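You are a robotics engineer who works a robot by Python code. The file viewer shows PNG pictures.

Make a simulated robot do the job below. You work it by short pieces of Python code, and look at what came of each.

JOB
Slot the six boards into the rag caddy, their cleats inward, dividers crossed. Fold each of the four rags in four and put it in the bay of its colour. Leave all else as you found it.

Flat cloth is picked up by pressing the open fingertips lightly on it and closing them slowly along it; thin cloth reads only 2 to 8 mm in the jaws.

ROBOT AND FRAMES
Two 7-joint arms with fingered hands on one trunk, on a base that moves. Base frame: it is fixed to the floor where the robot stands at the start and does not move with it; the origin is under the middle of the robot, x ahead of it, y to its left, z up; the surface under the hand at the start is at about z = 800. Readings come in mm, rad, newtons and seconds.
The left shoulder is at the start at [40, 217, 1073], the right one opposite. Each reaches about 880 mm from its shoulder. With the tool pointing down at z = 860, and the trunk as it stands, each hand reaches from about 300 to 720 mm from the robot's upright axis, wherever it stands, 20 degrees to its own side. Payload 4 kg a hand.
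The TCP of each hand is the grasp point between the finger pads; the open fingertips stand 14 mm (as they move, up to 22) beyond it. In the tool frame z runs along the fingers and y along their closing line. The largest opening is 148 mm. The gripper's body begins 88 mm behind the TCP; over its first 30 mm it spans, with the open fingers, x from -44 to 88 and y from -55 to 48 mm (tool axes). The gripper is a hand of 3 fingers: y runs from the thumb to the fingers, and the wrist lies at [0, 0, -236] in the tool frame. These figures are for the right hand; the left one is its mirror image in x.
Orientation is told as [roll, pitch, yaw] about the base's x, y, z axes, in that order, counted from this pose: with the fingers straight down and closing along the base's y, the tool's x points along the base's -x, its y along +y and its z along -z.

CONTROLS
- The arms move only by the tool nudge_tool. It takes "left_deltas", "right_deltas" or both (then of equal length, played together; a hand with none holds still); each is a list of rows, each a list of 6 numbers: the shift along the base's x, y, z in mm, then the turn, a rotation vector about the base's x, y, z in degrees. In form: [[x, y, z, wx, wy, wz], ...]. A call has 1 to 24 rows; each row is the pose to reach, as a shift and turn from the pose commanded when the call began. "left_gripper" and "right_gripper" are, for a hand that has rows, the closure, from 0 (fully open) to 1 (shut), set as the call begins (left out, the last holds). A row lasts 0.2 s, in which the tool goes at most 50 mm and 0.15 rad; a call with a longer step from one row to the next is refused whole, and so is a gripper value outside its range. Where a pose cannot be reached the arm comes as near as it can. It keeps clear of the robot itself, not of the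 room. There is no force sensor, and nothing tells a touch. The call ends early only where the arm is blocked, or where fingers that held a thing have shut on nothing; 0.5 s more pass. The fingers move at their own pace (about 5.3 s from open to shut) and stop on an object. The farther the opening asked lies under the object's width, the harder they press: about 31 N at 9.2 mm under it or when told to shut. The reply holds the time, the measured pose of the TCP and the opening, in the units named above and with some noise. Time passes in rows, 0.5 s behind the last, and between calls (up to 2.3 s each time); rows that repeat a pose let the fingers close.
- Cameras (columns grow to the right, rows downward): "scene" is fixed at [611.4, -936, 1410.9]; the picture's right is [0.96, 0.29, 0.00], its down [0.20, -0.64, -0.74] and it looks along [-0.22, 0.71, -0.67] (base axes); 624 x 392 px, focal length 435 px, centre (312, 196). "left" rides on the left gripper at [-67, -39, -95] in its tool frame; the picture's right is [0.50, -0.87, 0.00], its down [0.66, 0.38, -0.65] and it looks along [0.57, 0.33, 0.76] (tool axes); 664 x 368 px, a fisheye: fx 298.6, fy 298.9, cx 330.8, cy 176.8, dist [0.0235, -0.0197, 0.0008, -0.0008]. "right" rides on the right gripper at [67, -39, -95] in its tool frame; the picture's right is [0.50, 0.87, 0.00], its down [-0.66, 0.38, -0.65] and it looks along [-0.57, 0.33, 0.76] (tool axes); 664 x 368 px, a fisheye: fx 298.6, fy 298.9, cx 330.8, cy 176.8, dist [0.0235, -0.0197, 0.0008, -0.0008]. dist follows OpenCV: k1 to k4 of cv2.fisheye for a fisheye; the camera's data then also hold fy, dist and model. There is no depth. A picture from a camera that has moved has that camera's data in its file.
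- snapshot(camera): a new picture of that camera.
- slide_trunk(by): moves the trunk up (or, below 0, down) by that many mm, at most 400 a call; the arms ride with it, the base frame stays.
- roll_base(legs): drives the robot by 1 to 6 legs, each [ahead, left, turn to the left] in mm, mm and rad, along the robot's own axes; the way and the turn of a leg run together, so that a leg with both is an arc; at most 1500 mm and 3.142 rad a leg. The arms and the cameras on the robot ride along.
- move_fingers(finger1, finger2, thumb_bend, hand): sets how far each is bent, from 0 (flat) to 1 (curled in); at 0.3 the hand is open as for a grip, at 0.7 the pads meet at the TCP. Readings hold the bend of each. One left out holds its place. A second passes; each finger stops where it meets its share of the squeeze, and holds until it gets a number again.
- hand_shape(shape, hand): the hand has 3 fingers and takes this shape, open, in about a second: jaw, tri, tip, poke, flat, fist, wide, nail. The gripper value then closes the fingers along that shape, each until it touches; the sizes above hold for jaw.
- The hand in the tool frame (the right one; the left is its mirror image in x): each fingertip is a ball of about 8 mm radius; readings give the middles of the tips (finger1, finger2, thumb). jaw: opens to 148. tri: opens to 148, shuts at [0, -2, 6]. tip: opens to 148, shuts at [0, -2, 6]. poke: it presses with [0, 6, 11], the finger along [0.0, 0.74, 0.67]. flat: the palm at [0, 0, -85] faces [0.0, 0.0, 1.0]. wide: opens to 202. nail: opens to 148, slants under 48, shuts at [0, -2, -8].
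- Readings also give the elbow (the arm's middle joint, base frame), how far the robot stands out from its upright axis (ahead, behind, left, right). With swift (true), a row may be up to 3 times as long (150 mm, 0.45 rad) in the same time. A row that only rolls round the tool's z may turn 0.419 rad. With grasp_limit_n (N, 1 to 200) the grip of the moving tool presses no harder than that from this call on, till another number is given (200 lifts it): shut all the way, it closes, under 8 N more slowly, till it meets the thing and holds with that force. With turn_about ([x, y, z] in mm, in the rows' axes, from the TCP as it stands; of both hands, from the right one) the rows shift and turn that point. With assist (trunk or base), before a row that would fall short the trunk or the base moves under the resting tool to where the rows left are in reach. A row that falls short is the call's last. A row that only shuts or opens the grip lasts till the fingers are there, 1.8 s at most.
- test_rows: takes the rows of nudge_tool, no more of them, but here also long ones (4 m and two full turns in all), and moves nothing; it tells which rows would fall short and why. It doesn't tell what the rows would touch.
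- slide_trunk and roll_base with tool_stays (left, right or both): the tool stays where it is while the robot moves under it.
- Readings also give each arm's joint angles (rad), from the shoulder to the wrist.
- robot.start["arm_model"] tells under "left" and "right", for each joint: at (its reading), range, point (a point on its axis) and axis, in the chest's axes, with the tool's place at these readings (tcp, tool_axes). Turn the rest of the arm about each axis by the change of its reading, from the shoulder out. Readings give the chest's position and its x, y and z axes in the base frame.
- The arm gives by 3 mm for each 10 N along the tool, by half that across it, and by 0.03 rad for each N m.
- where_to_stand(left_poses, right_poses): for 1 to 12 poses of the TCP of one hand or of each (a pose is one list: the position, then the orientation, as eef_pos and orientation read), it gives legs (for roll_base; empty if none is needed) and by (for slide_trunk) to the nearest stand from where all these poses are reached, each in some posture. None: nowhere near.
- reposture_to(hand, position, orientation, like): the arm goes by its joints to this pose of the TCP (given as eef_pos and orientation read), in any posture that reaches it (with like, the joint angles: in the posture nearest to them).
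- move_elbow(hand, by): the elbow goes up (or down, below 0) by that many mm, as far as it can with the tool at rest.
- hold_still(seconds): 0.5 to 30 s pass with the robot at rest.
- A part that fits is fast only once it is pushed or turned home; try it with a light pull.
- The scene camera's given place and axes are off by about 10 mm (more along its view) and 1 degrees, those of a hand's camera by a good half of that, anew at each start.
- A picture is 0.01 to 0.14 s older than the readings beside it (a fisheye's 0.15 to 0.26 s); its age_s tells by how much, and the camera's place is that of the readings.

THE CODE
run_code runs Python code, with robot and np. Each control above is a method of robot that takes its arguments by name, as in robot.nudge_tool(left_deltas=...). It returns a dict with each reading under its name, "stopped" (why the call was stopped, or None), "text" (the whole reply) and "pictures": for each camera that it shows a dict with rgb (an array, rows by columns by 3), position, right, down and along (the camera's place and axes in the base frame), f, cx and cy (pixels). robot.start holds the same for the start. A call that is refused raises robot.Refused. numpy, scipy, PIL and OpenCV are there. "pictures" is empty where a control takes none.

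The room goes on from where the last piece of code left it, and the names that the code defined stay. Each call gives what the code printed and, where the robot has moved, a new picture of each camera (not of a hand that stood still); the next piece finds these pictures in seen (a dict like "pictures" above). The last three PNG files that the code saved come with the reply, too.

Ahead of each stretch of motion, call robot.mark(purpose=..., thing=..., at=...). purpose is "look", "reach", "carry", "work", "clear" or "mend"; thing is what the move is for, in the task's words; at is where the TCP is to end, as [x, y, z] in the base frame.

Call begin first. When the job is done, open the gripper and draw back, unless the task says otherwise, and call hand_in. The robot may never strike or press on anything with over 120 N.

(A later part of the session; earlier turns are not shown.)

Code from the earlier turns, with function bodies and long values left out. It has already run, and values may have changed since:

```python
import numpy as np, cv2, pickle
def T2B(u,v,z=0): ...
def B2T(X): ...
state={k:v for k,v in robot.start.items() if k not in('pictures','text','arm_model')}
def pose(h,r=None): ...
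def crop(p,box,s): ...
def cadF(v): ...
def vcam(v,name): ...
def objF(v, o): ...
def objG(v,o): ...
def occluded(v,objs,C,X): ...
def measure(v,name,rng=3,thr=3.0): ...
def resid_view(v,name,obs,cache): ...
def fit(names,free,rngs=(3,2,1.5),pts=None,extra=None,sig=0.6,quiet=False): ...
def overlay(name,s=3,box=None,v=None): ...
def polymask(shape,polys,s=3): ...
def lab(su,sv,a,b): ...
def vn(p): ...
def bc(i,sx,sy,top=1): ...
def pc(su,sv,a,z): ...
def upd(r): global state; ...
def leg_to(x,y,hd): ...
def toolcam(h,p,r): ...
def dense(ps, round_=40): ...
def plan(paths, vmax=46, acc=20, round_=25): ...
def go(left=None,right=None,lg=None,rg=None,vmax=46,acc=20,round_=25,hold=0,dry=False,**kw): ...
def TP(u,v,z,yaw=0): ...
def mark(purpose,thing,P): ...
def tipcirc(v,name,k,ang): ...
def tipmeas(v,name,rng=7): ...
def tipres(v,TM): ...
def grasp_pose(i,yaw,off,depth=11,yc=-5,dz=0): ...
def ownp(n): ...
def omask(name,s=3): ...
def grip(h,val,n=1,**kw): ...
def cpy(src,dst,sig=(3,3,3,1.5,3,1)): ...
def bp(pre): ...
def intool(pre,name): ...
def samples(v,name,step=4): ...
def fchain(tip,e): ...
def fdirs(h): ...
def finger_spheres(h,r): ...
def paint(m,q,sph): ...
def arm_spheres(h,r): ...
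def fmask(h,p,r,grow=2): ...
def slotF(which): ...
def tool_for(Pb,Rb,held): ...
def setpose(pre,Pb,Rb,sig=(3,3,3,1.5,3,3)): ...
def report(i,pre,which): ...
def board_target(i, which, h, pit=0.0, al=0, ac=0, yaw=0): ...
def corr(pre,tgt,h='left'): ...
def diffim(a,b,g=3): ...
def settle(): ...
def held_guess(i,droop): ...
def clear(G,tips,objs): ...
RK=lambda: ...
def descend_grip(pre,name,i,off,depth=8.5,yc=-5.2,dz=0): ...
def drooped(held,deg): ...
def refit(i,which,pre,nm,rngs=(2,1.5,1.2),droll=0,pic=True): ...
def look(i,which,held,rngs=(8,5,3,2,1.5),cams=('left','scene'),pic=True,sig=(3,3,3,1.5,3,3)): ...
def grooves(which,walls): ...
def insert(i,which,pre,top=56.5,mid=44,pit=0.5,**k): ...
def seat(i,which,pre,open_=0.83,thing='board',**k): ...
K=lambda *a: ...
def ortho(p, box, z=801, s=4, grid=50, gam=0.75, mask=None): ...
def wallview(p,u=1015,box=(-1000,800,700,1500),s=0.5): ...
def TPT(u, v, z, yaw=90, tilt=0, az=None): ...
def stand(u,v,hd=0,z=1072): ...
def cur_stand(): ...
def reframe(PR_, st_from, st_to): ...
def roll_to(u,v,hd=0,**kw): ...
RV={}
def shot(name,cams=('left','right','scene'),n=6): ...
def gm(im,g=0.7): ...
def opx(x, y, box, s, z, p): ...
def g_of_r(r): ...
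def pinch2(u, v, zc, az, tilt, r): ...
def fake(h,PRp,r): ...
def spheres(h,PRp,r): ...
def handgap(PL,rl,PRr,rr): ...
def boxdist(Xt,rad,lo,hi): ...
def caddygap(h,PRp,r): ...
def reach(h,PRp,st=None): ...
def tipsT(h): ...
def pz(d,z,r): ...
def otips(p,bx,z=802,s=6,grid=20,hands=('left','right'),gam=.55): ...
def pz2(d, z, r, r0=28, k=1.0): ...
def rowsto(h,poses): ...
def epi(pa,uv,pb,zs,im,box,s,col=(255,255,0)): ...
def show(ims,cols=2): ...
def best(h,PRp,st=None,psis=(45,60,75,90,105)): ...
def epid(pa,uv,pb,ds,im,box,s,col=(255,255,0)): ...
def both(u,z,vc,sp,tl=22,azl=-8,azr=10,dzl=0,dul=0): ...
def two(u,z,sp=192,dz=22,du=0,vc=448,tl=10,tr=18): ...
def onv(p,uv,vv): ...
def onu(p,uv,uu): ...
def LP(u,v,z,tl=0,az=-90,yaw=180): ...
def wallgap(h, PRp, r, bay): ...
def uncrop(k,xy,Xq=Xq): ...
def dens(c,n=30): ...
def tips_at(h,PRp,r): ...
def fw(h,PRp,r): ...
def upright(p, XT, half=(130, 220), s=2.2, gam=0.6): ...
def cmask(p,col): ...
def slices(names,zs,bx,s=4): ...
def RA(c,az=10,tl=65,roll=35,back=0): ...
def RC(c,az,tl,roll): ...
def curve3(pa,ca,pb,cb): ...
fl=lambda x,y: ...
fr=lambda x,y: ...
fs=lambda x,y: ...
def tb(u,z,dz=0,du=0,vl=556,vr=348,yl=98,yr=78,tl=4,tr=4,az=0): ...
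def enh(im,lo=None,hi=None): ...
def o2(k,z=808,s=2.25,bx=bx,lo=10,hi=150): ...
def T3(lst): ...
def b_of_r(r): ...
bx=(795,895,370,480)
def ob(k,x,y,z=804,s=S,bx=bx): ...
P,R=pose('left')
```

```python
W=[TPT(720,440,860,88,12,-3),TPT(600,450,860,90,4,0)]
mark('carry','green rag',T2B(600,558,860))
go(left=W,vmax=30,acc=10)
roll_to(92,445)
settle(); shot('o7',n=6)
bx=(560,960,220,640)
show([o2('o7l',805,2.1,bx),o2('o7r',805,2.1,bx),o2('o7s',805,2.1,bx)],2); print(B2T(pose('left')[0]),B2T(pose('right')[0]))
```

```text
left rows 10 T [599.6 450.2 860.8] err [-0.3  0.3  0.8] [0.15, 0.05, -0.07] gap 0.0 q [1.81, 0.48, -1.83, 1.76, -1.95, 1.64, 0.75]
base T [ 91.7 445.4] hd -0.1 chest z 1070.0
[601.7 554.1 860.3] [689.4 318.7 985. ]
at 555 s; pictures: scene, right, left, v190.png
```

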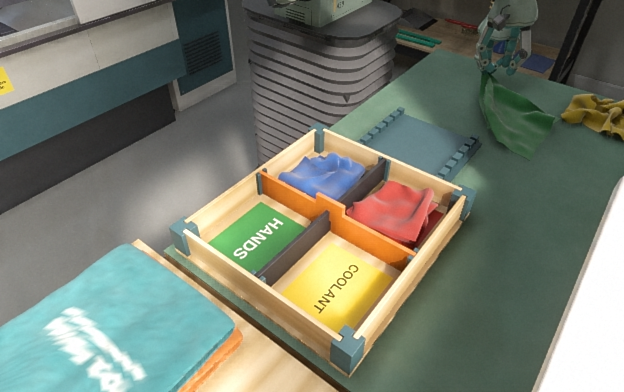

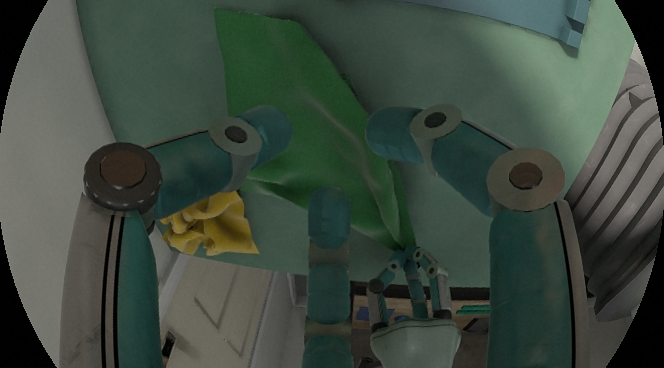

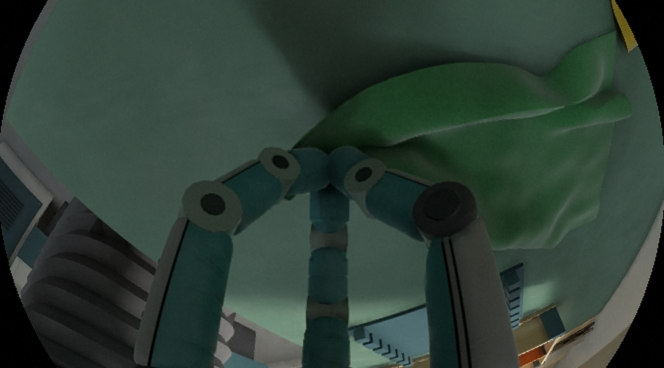

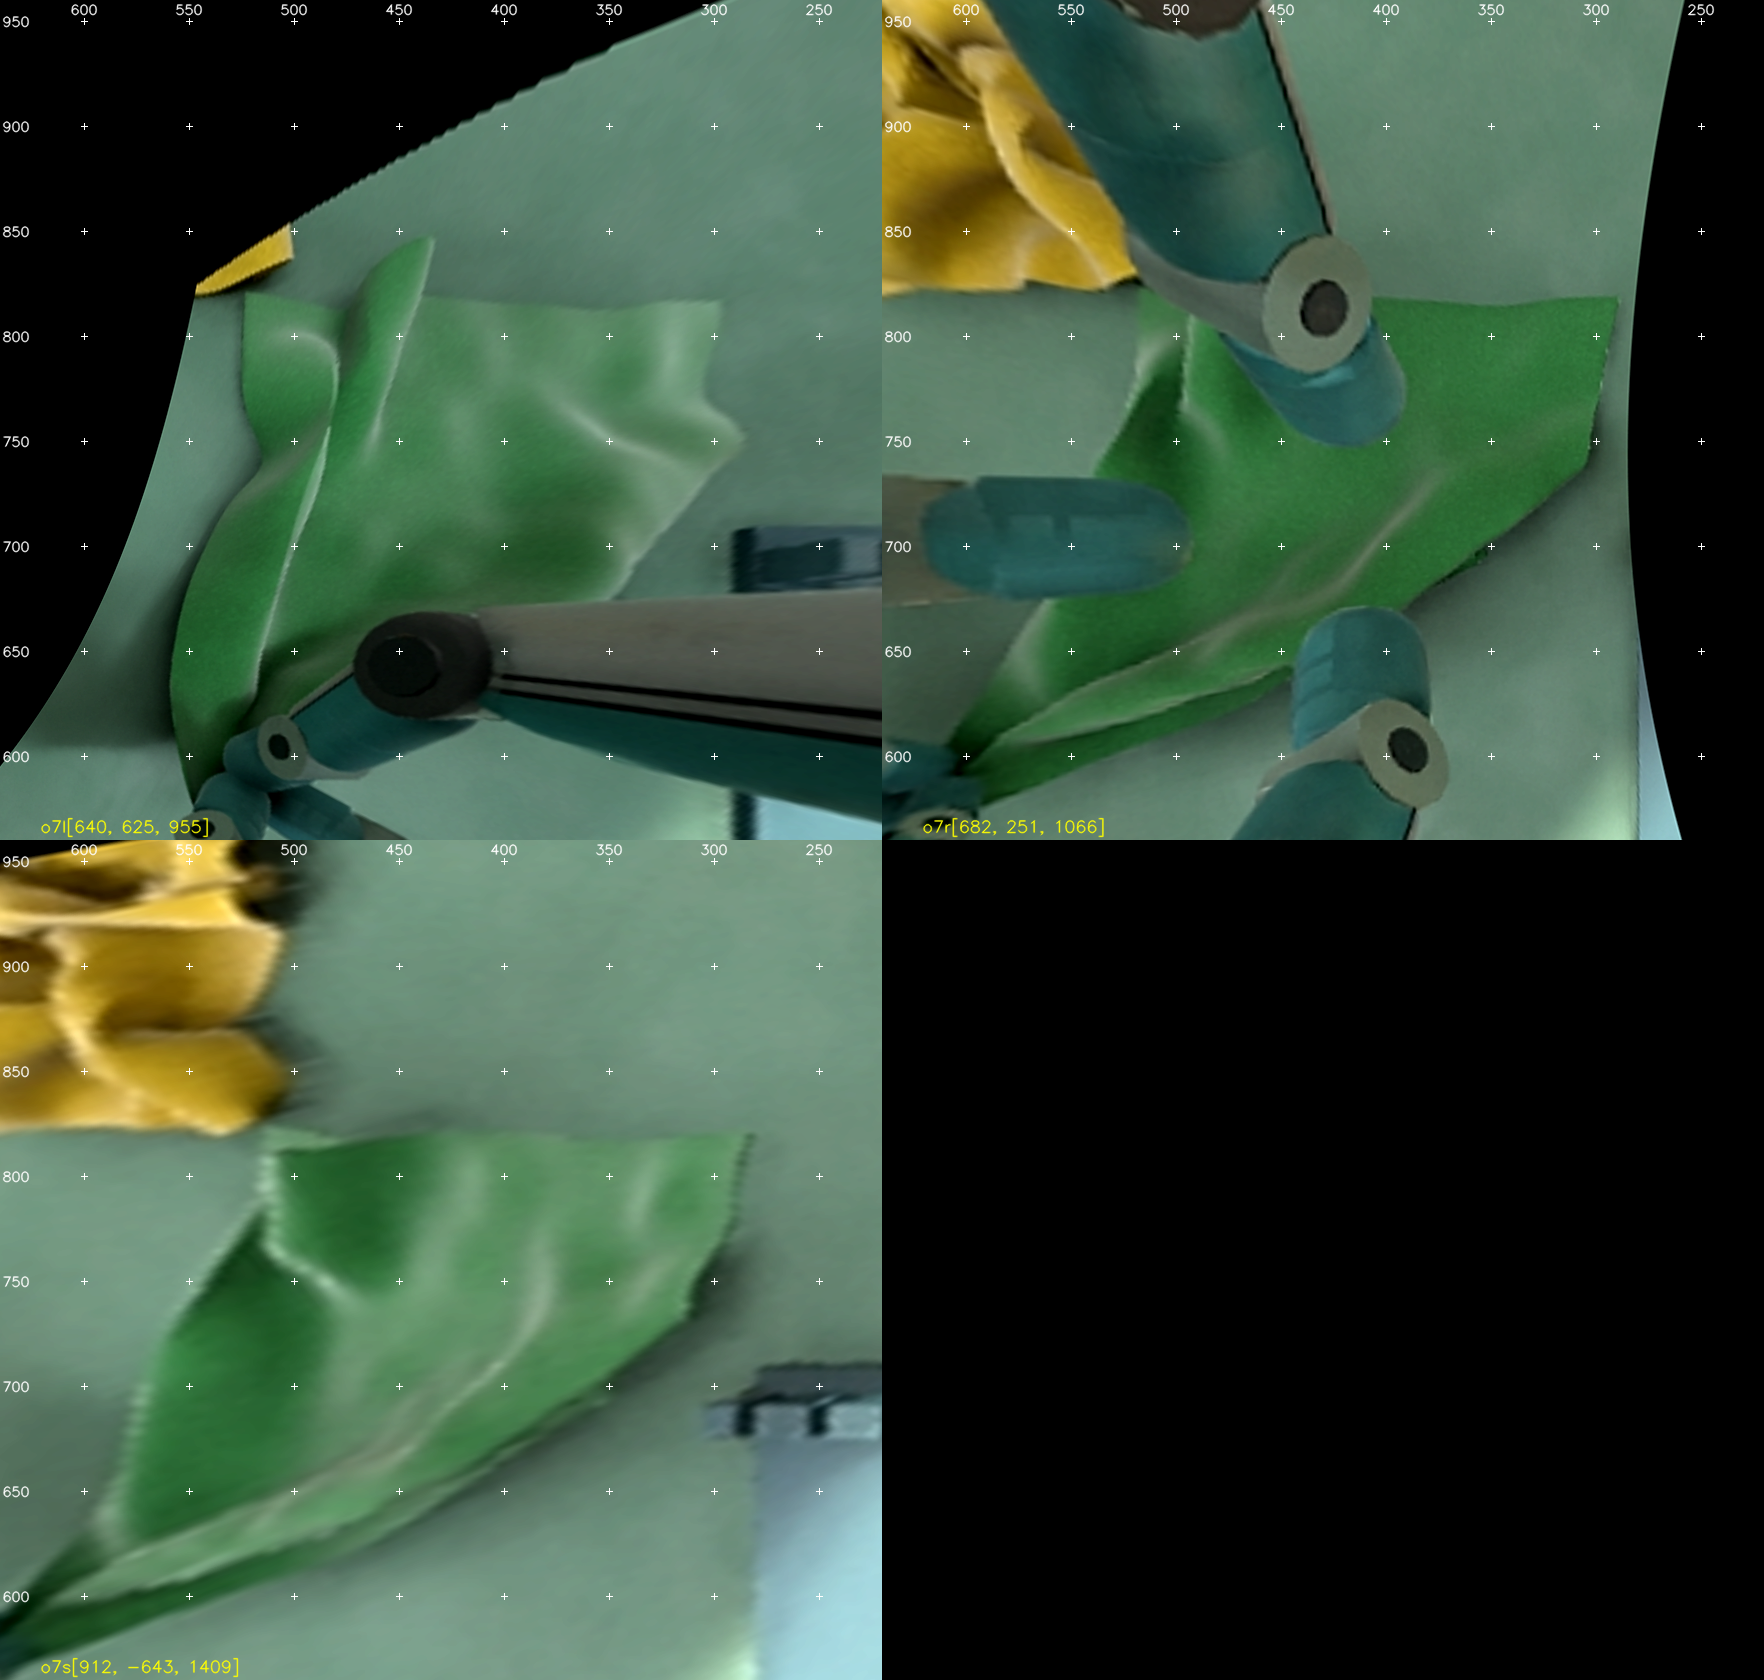

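```python
W=[TPT(515,572,838,90,0,0)]
mark('carry','green rag',W[-1][0])
go(left=W,vmax=24,acc=10)
shot('o8',n=6)
bx=(500,860,240,620)
show([o2('o8l',805,2.3,bx),o2('o8r',805,2.3,bx),o2('o8s',805,2.3,bx)],2)
```

```text
left rows 6 T [514.5 572.4 838.2] err [-0.3  0.6  0.2] [-0.27, -0.2, 0.05] gap 0.0 q [1.77, 0.59, -1.81, 2.07, -1.99, 1.64, 0.96]
at 557 s; pictures: scene, left, v191.png
```

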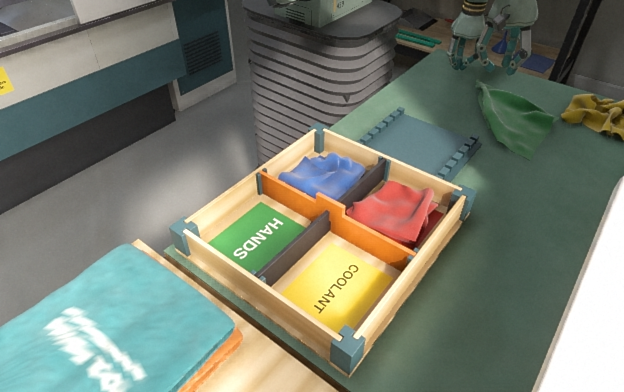

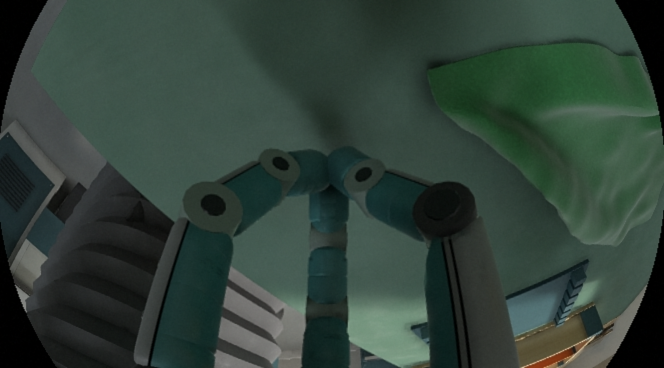

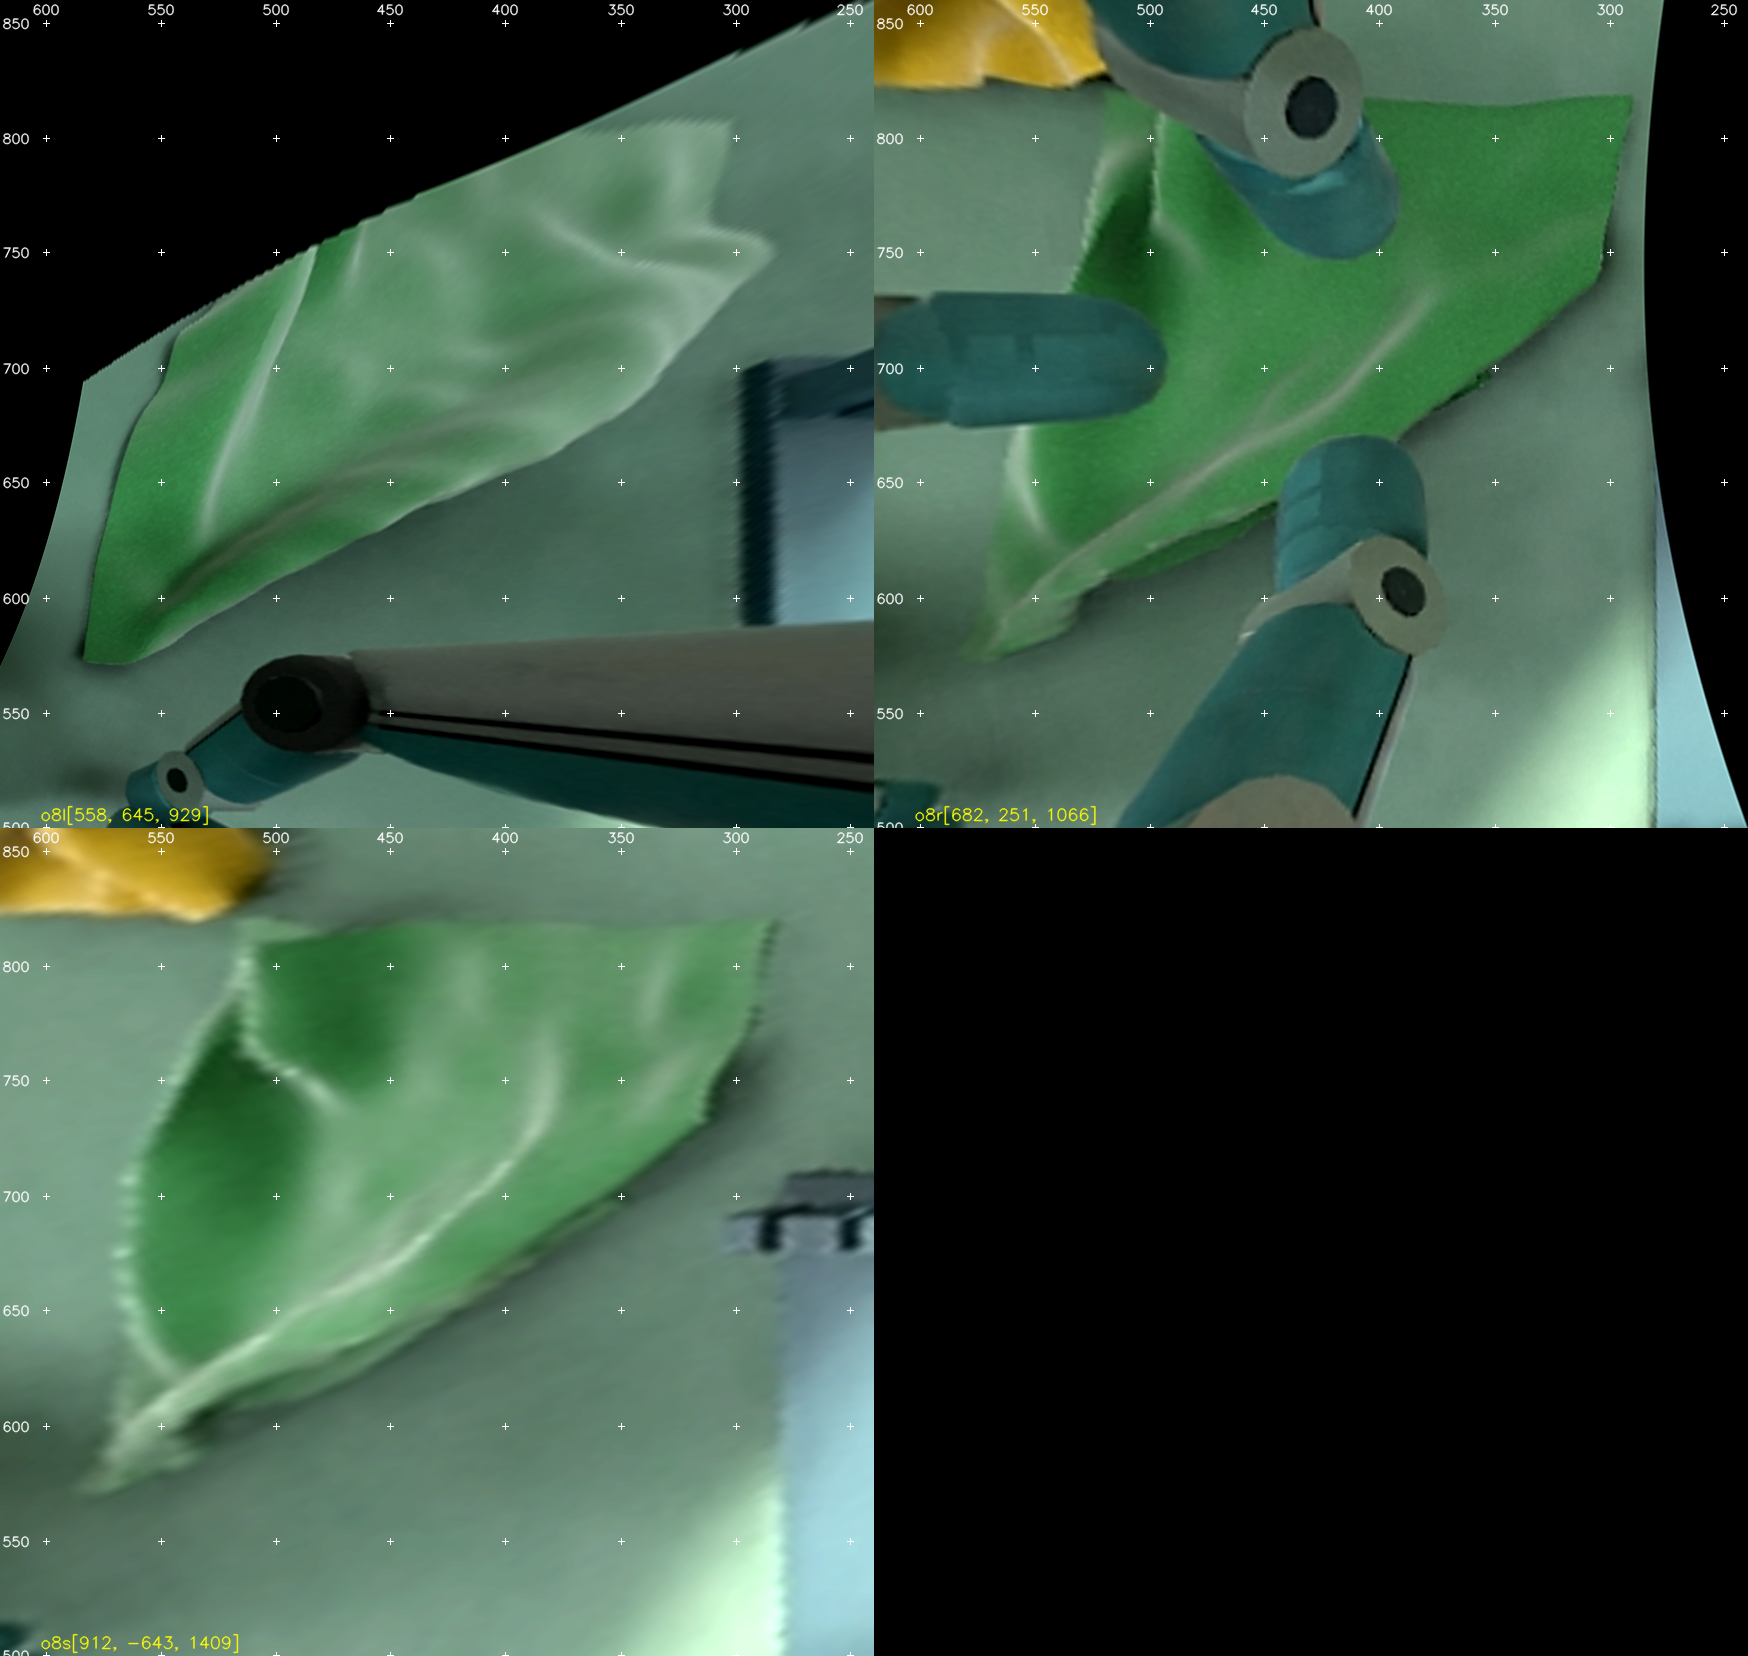

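```python
def lowtip(h,tip,uvz,yaw,tl,az,r):
    # pose that puts the centre of one tip (0,1,2) at uvz
    P,R=TPT(*uvz,yaw,tl,az); t=tips_at(h,(P,R),r)[tip]; return (P+T2B(*(np.array(uvz)-t)),R)
GL=lowtip('left',1,(804,508,810),15,14,-14,9); GR=lowtip('right',1,(772,308,810),165,7,7,24)
print(tips_at('left',GL,9),tips_at('right',GR,24),reach('left',GL),reach('right',GR))
HL=(GL[0]+T2B(-12,0,62),GL[1]); HR=(GR[0]+T2B(-5,0,62),GR[1])
Lw=[TPT(600,555,885,68,4,-14),HL]; Rw=[TPT(715,316,955,95,6,3),HR]
print(handgap(HL,9,HR,24),handgap(GL,9,GR,24))
go(left=Lw,right=Rw,dry=True)
```

```text
[[818.7 512.1 813.3]
 [804.  508.  810. ]
 [814.6 497.1 813.2]] [[811.9 297.2 814.7]
 [772.  308.  810. ]
 [801.2 337.4 814. ]] 640.069565072165 638.9617504185654
79.49983741672388 79.94605608335898
15 rows; every row is in reach
left fingertips at the last pose, as now bent (base frame): [[937.0, 169.0, 877.0], [925.0, 171.0, 873.0], [931.0, 159.0, 875.0]]
right fingertips at the last pose, as now bent (base frame): [[858.0, -29.0, 876.0], [826.0, -4.0, 872.0], [864.0, 12.0, 876.0]]
at 557 s; pictures: scene
```

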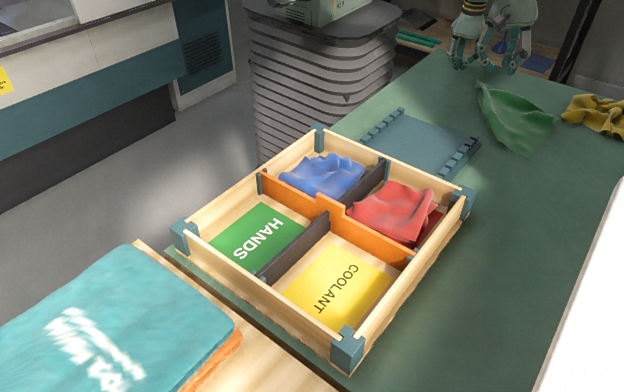

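```python
mark('reach','green rag',GL[0])
go(left=Lw,right=Rw,vmax=42,acc=14)
settle(); shot('o9',n=6)
bl=(730,860,440,570); br=(720,850,260,390)
show([o2('o9l',804,4.6,bl),o2('o9r',804,4.6,br),gm(RV['o9l']['rgb'],.6),gm(RV['o9r']['rgb'],.6)],2)
```

```text
left rows 17 T [799.7 506.1 879.8] err [ 0.6 -0.3 -0.2] [0.34, -0.14, 0.01] gap 0.0 q [1.74, 0.06, -1.89, 0.7, -1.77, 1.52, -1.13]
right rows 17 T [789.5 313.3 881.3] err [-0.1 -0.8  0.4] [0.06, -0.02, -0.08] gap 31.7 q [1.75, 0.12, -1.97, 0.62, -1.7, 1.66, -1.35]
at 562 s; pictures: scene, right, left, v192.png
```

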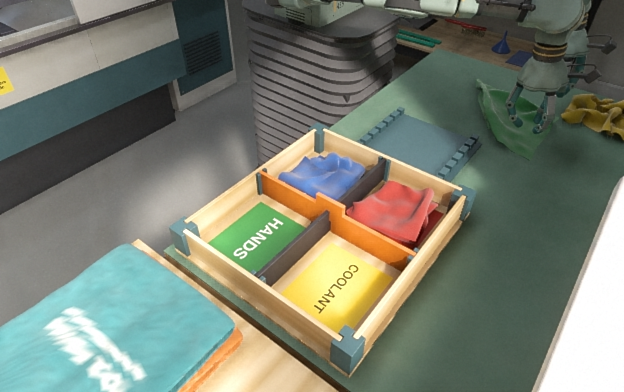

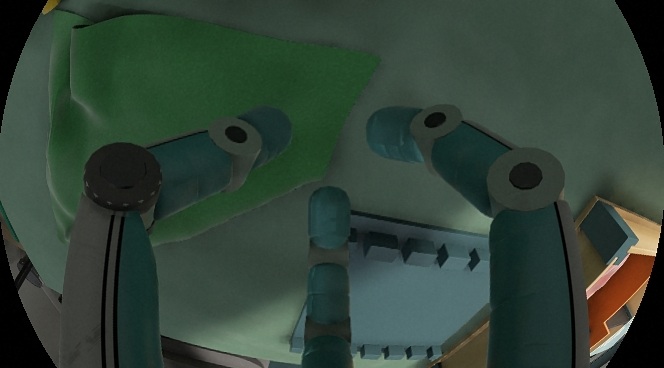

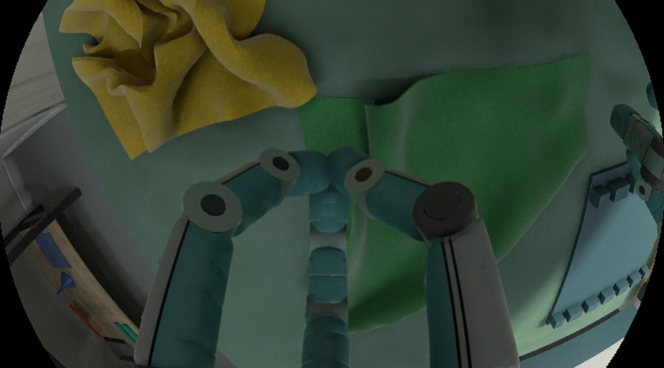

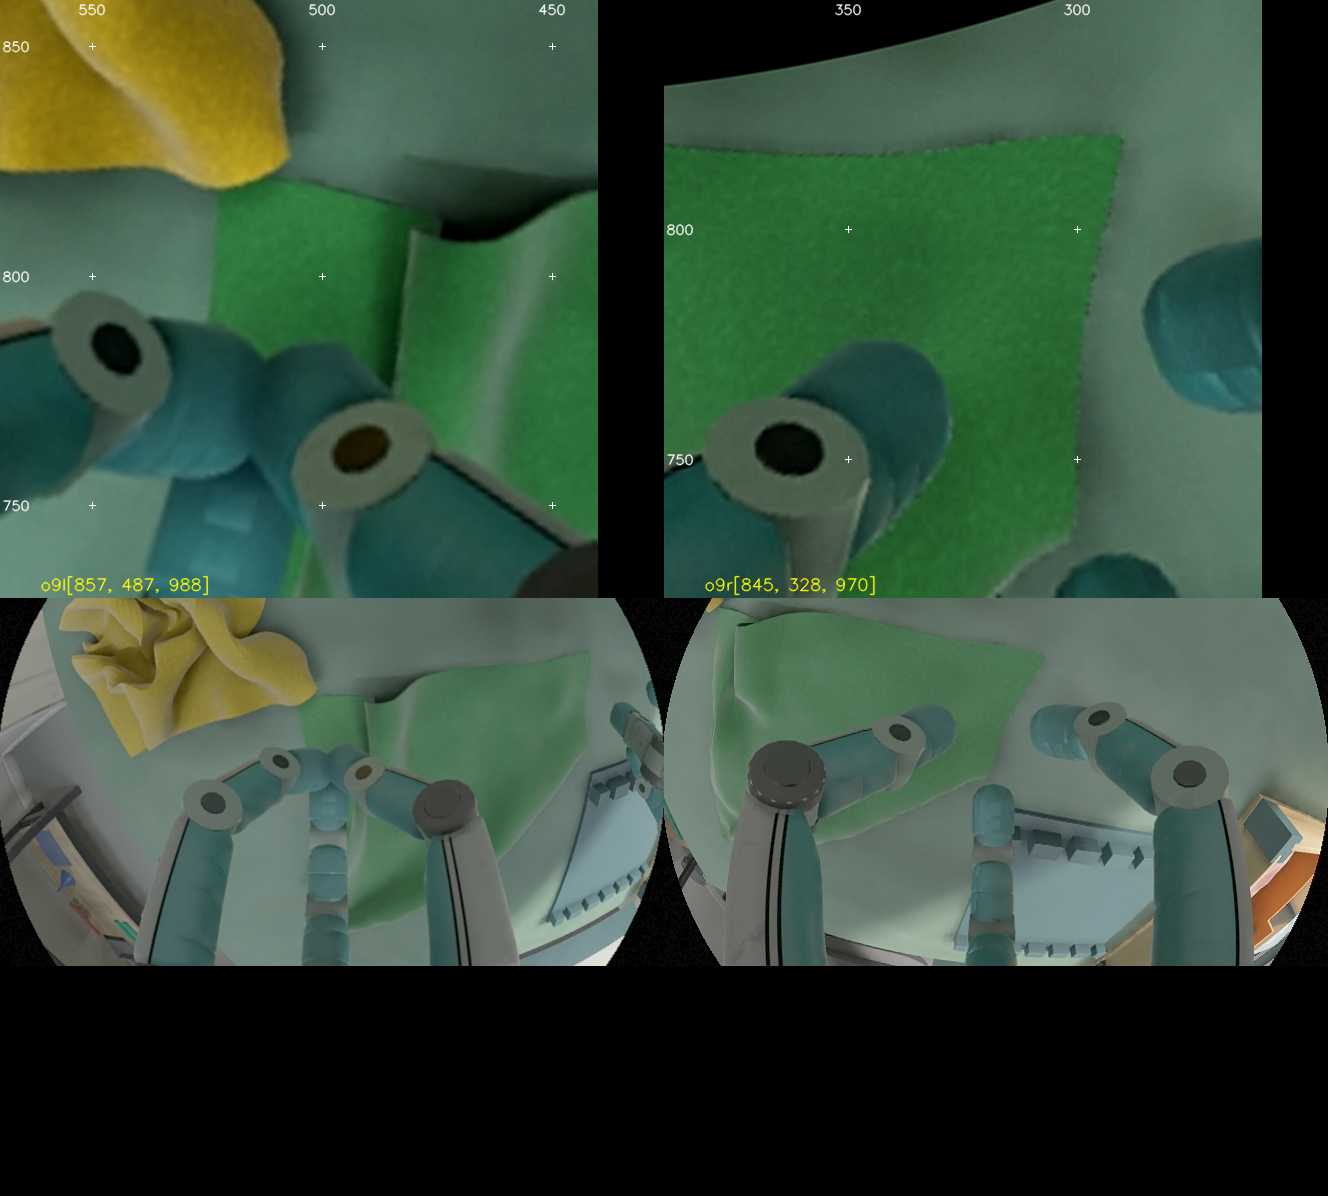

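```python
GL=lowtip('left',1,(793,508,809.4),15,12,-14,9); GR=lowtip('right',1,(774.5,309.5,809.5),165,7,7,24)
EL=lowtip('left',1,(751,548,809.6),15,3,-14,9); ER=lowtip('right',1,(742.5,313.5,809.9),165,0.6,7,24)
print([round(reach(h,p)) for h,p in (('left',GL),('left',EL),('right',GR),('right',ER))])
go(left=[GL],right=[GR],vmax=22,acc=7)
print(tipsT('left'),tipsT('right'))
mark('work','green rag',EL[0])
go(left=[EL],right=[ER],vmax=12,acc=6)
print(tipsT('left'),tipsT('right'))
shot('p0',n=4)
bl=(700,830,470,600); br=(700,830,260,390)
show([otips(RV['p0l'],bl,803,4.6,20),otips(RV['p0r'],br,803,4.6,20),gm(RV['p0l']['rgb'],.6),gm(RV['p0r']['rgb'],.6)],2)
```

```text
[636, 625, 641, 637]
left rows 6 T [800.6 506.1 816.9] err [ 0.3 -0.  -0.2] [0.09, -0.02, -0.08] gap 0.0 q [1.62, 0.02, -1.9, 0.6, -1.76, 1.46, -1.16]
right rows 6 T [797.6 316.  818.7] err [0.9 0.  0.3] [-0.0, 0.09, -0.1] gap 31.7 q [1.63, 0.06, -1.96, 0.49, -1.7, 1.58, -1.38]
[[805.1 510.6 814. ]
 [793.7 507.1 810.1]
 [804.6 498.  811.9]] [[814.8 300.4 814.5]
 [775.8 309.8 809.8]
 [805.2 338.4 813.3]]
left rows 6 T [758.5 546.2 816.1] err [-0.6  0.7  0. ] [-0.14, 0.06, -0.11] gap 0.0 q [1.67, 0.13, -1.94, 0.77, -1.74, 1.6, -1.19]
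right rows 6 T [765.5 319.9 816. ] err [-0.1  0.3 -0.1] [-0.09, -0.03, 0.05] gap 32.2 q [1.65, 0.09, -1.99, 0.59, -1.69, 1.68, -1.36]
[[762.6 550.8 812.7]
 [750.7 547.5 810.5]
 [761.8 538.3 810.3]] [[782.7 303.3 810. ]
 [741.9 314.1 809.6]
 [772.4 342.3 809.5]]
at 566 s; pictures: scene, right, left, v193.png
```

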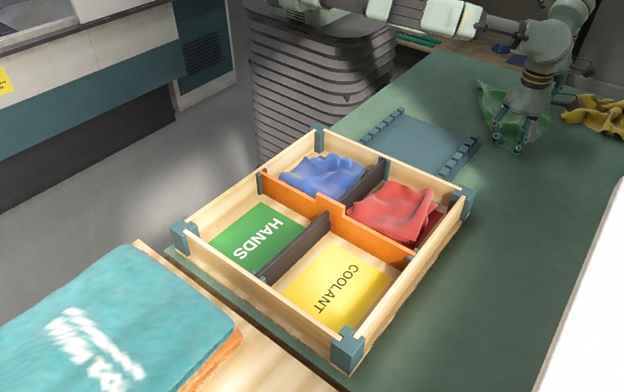

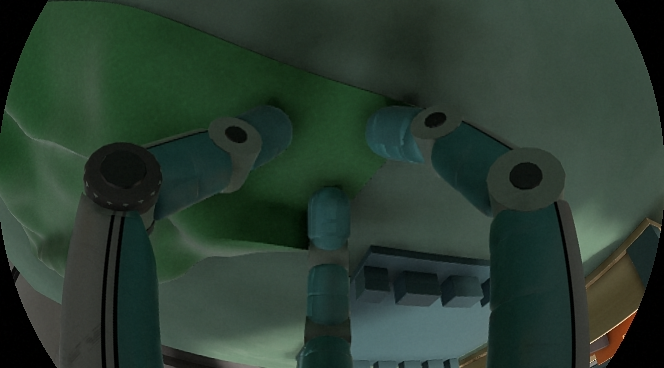

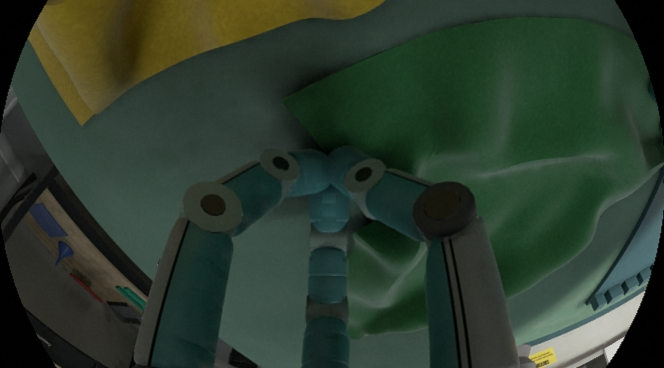

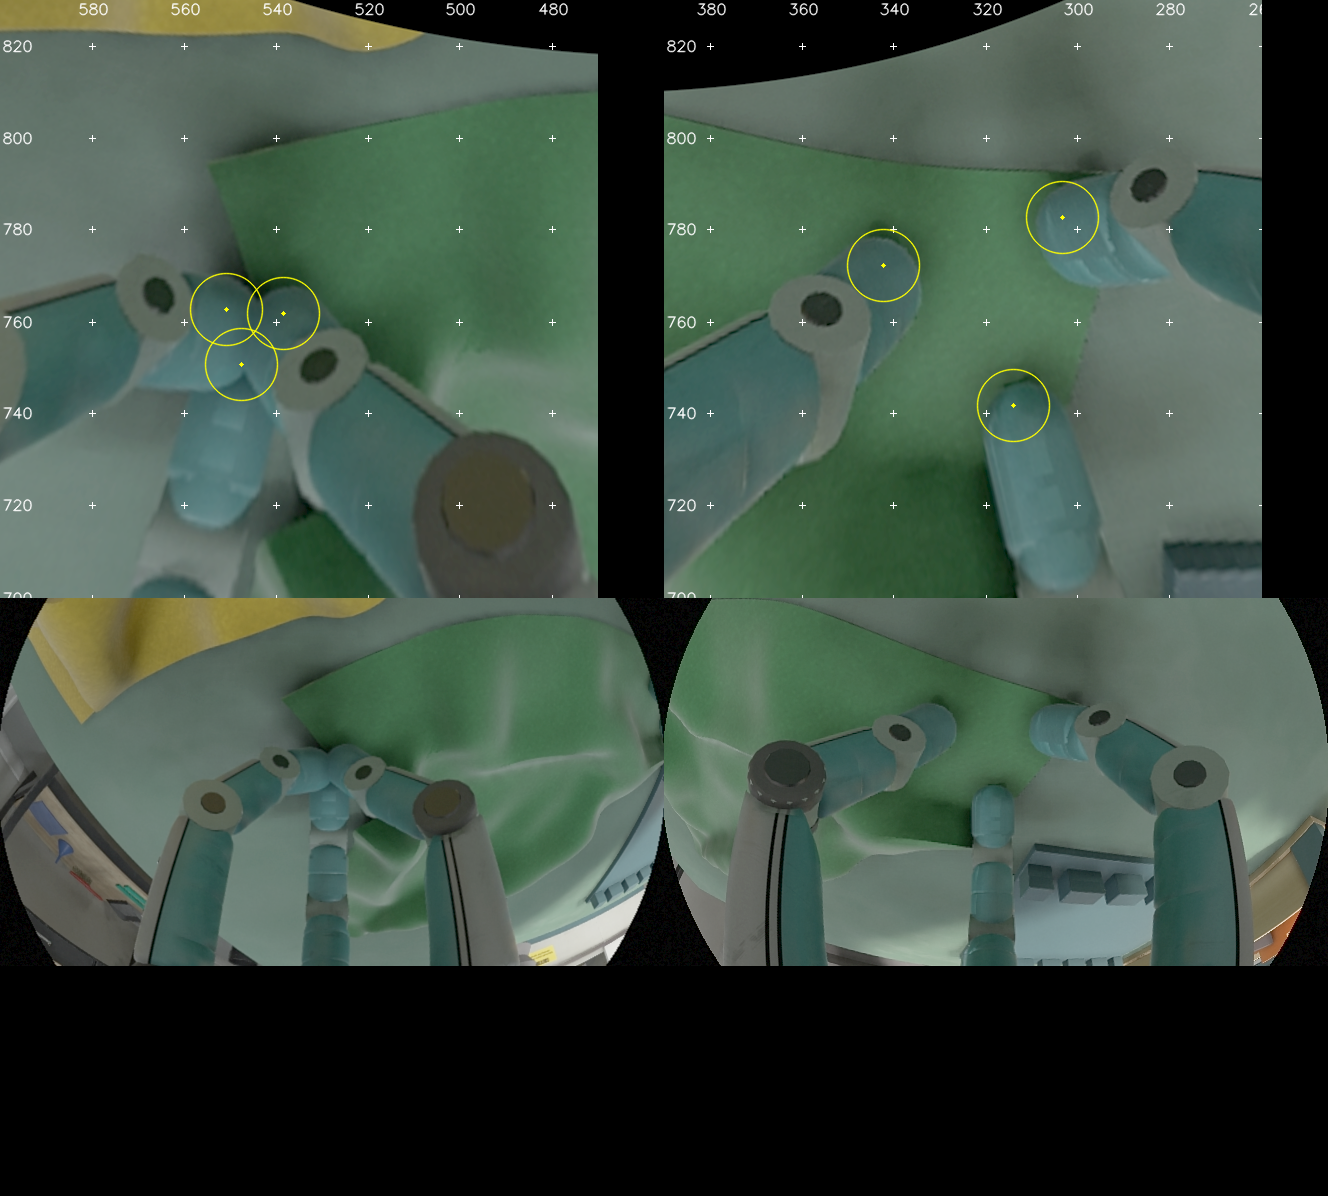

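```python
GL=lowtip('left',1,(755.5,524,809.4),32,5.5,-12,24); EL=lowtip('left',1,(737,528,809.8),32,0.6,-12,24)
print(tips_at('left',GL,24),reach('left',GL),reach('left',EL))
mark('reach','green rag',EL[0])
P,R=pose('left')
go(left=[(P+np.array([0,0,16.]),R),(GL[0]+np.array([0,0,18.]),GL[1])],lg=g_of_r(24),vmax=12,acc=7)
print(state['left_finger_gap'])
go(left=[GL],vmax=10,acc=6); print(tipsT('left'))
go(left=[EL],vmax=8,acc=5); print(tipsT('left'))
shot('p1',n=4)
show([otips(RV['p1l'],bl,803,4.6,20),otips(RV['p1r'],br,803,4.6,20),gm(RV['p1l']['rgb'],.6),gm(RV['p1r']['rgb'],.6)],2)
```

```text
[[790.6 546.1 812.3]
 [755.5 524.  809.4]
 [792.  504.5 813.2]] 637.5415525550175 639.3693969086798
left rows 11 T [780.4 525.  836.3] err [ 1.4 -0.6  0.7] [0.22, -0.31, 0.23] gap 31.9 q [1.67, 0.02, -1.93, 0.58, -1.74, 1.63, -0.97]
31.9
left rows 3 T [778.4 524.4 817.8] err [-0.6 -0.4  0.2] [-0.33, 0.17, 0.08] gap 32.2 q [1.64, 0.03, -1.92, 0.59, -1.74, 1.59, -0.95]
[[790.4 545.1 812.3]
 [755.4 522.9 809.6]
 [791.6 504.  814.1]]
left rows 5 T [761.7 528.7 815.9] err [ 0.6 -0.4 -0.1] [0.06, -0.25, -0.17] gap 32.4 q [1.64, 0.01, -1.96, 0.56, -1.73, 1.7, -1.02]
[[773.3 549.5 810.1]
 [738.8 528.  808.9]
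 [774.4 508.4 810.7]]
at 571 s; pictures: scene, left, v194.png
```

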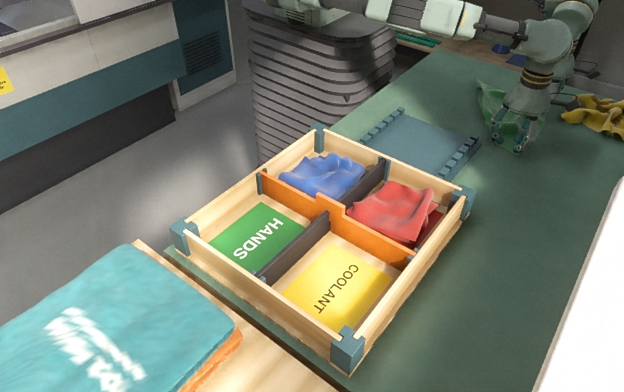

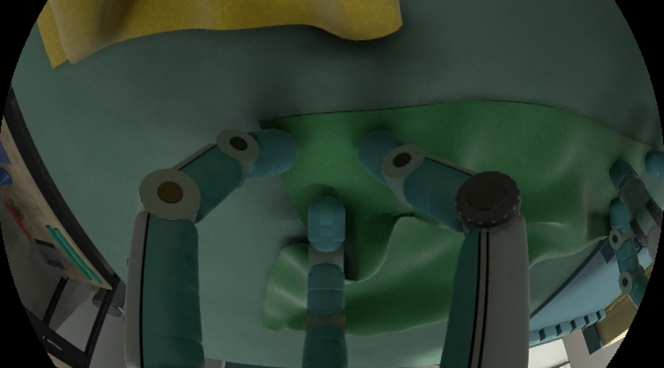

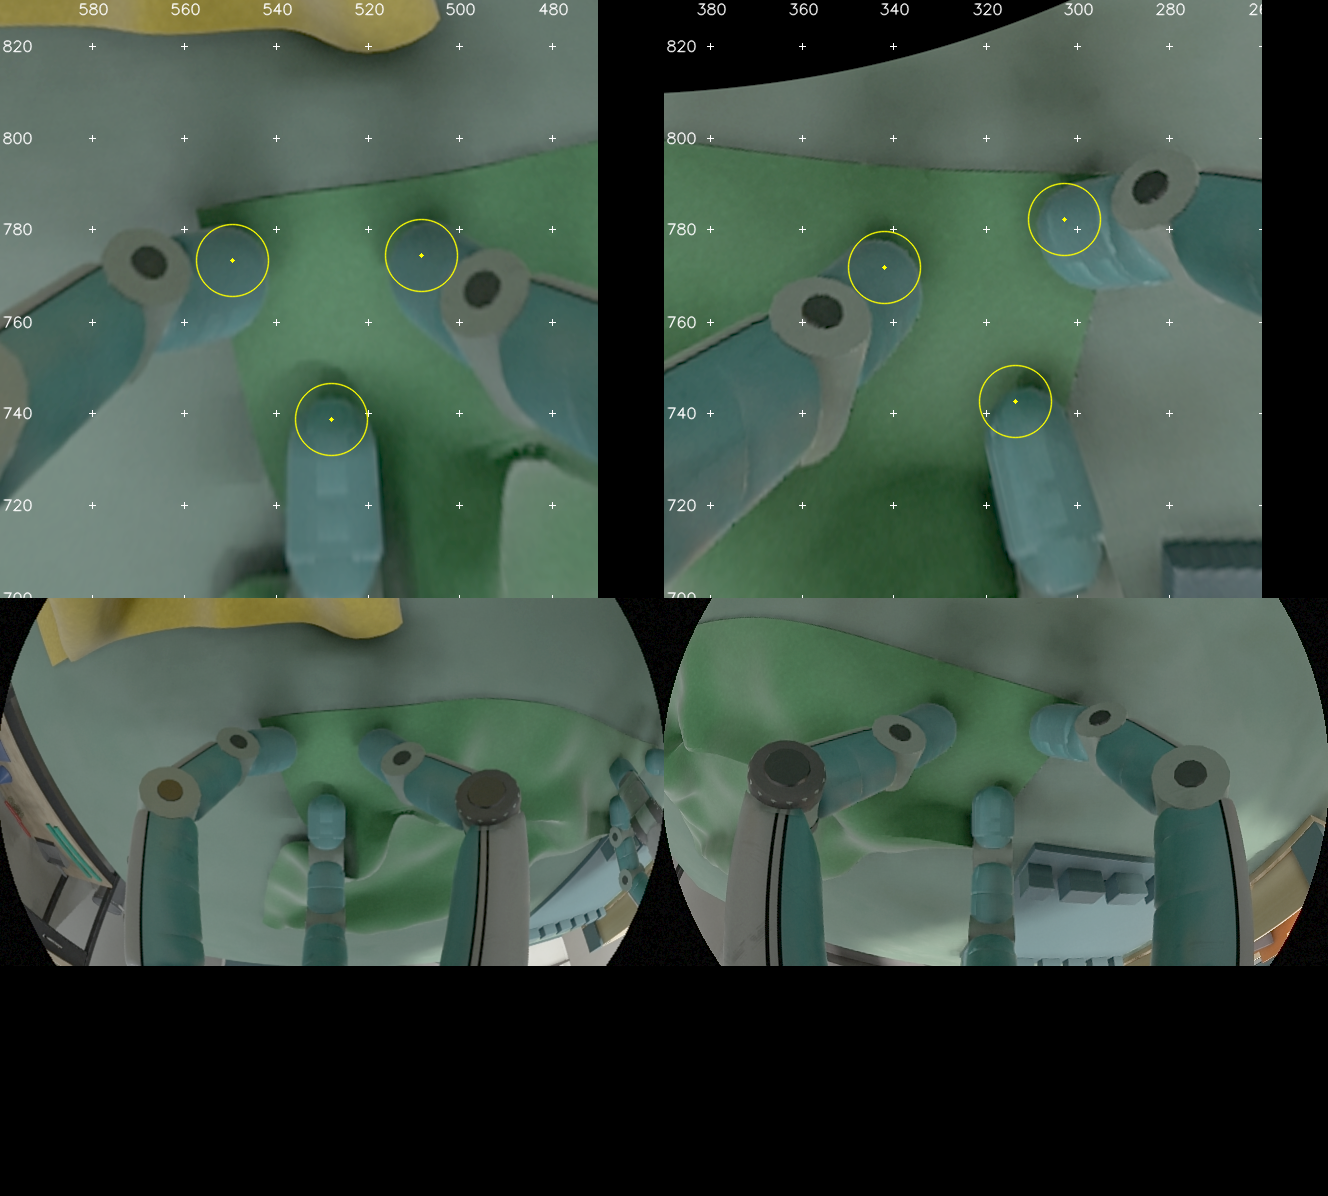

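```python
mark('work','green rag',T2B(745,530,860))
for h in ('left','right'):
    upd(robot.move_fingers(finger1=0.72,finger2=0.72,thumb_bend=0.72,hand=h)); print(tipsT(h),state[h+'_bend'],state[h+'_finger_gap'])
shot('p2',('left','right'),n=3)
show([gm(crop(RV[k],(200,60,480,280),3),.55) for k in('p2l','p2r')],2)
```

```text
[[764.3 536.9 809.3]
 [752.  528.2 809.3]
 [763.5 523.6 810.4]] [0.7, 0.7, 0.71] 0.0
[[770.3 312.9 811.1]
 [757.6 317.  810.6]
 [765.8 326.  811. ]] [0.7, 0.7, 0.71] 0.0
at 573 s; pictures: scene, right, left, v195.png
```

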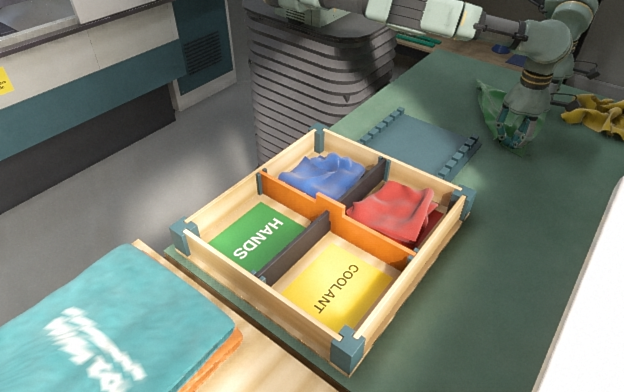

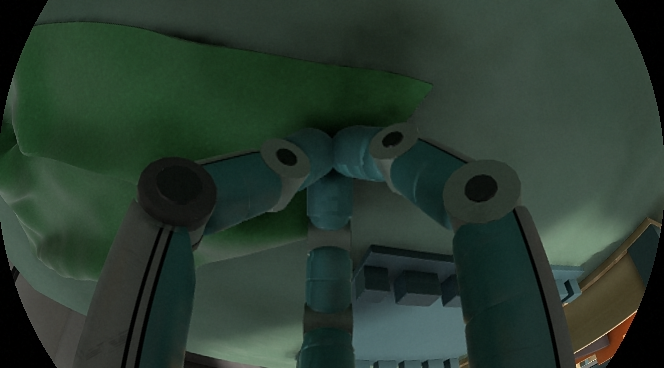

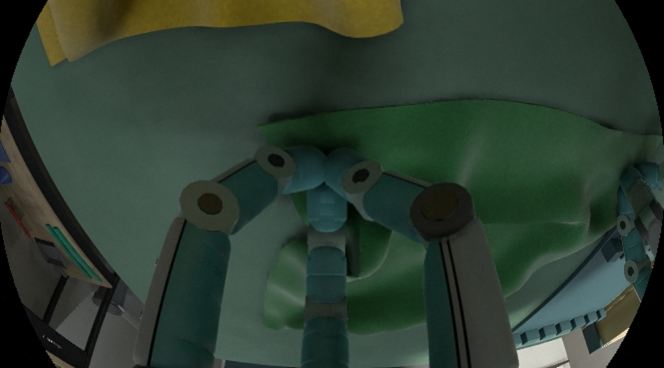

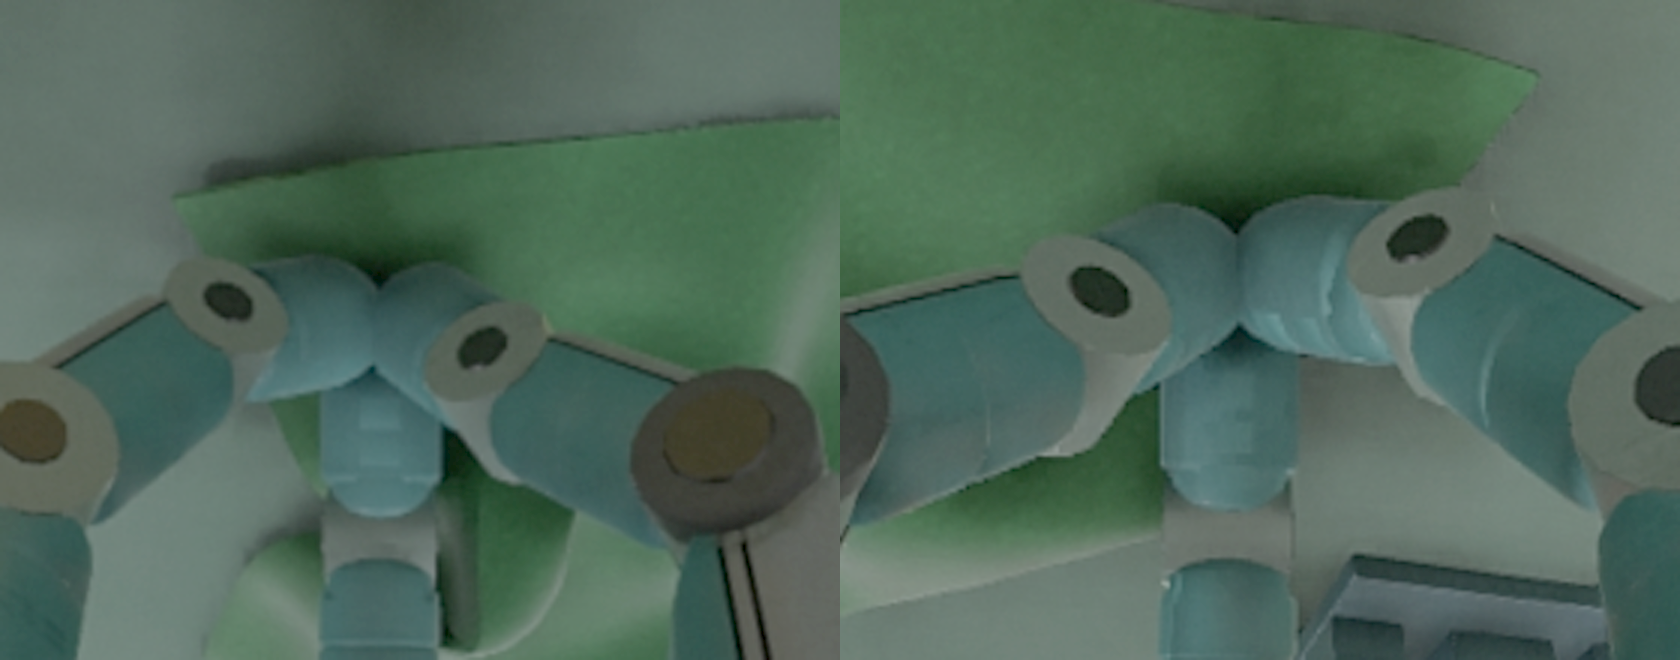

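```python
mark('mend','green rag',T2B(762,529,814))
b=b_of_r(24.5)
GL=TPT(762.5,529.5,813.8,32,0.3,-12); GR=TPT(766.5,319,813.8,165,0.3,7)
upd(robot.nudge_tool(left_deltas=[[0,0,2,0,0,0]]*1,right_deltas=[[0,0,2,0,0,0]]*1,left_gripper=g_of_r(24.5),right_gripper=g_of_r(24.5)))
print(state['left_finger_gap'],state['right_finger_gap'])
if min(state['left_finger_gap'],state['right_finger_gap'])<29: settle(); print(state['left_finger_gap'],state['right_finger_gap'])
go(left=[GL],right=[GR],vmax=6,acc=4)
print(tipsT('left'),tipsT('right'))
shot('p3',('left','right'),n=3)
show([otips(RV['p3l'],bl,803,4.6,20),otips(RV['p3r'],br,803,4.6,20)],2)
```

```text
34.1 31.7
left rows 2 T [761.3 529.3 815.9] err [-1.2  0.3  2.1] [-0.07, -0.03, -0.17] gap 33.6 q [1.63, -0.0, -1.96, 0.5, -1.73, 1.71, -1.06]
right rows 2 T [765.9 319.4 816.1] err [-0.4  0.6  2.3] [-0.07, -0.39, 0.05] gap 32.6 q [1.65, 0.08, -1.99, 0.56, -1.69, 1.68, -1.38]
[[773.2 550.3 810.6]
 [736.7 527.6 809.6]
 [774.5 509.3 810.3]] [[783.4 302.1 810. ]
 [741.5 314.  809.6]
 [772.6 342.6 810.6]]
at 575 s; pictures: scene, right, left, v196.png
```

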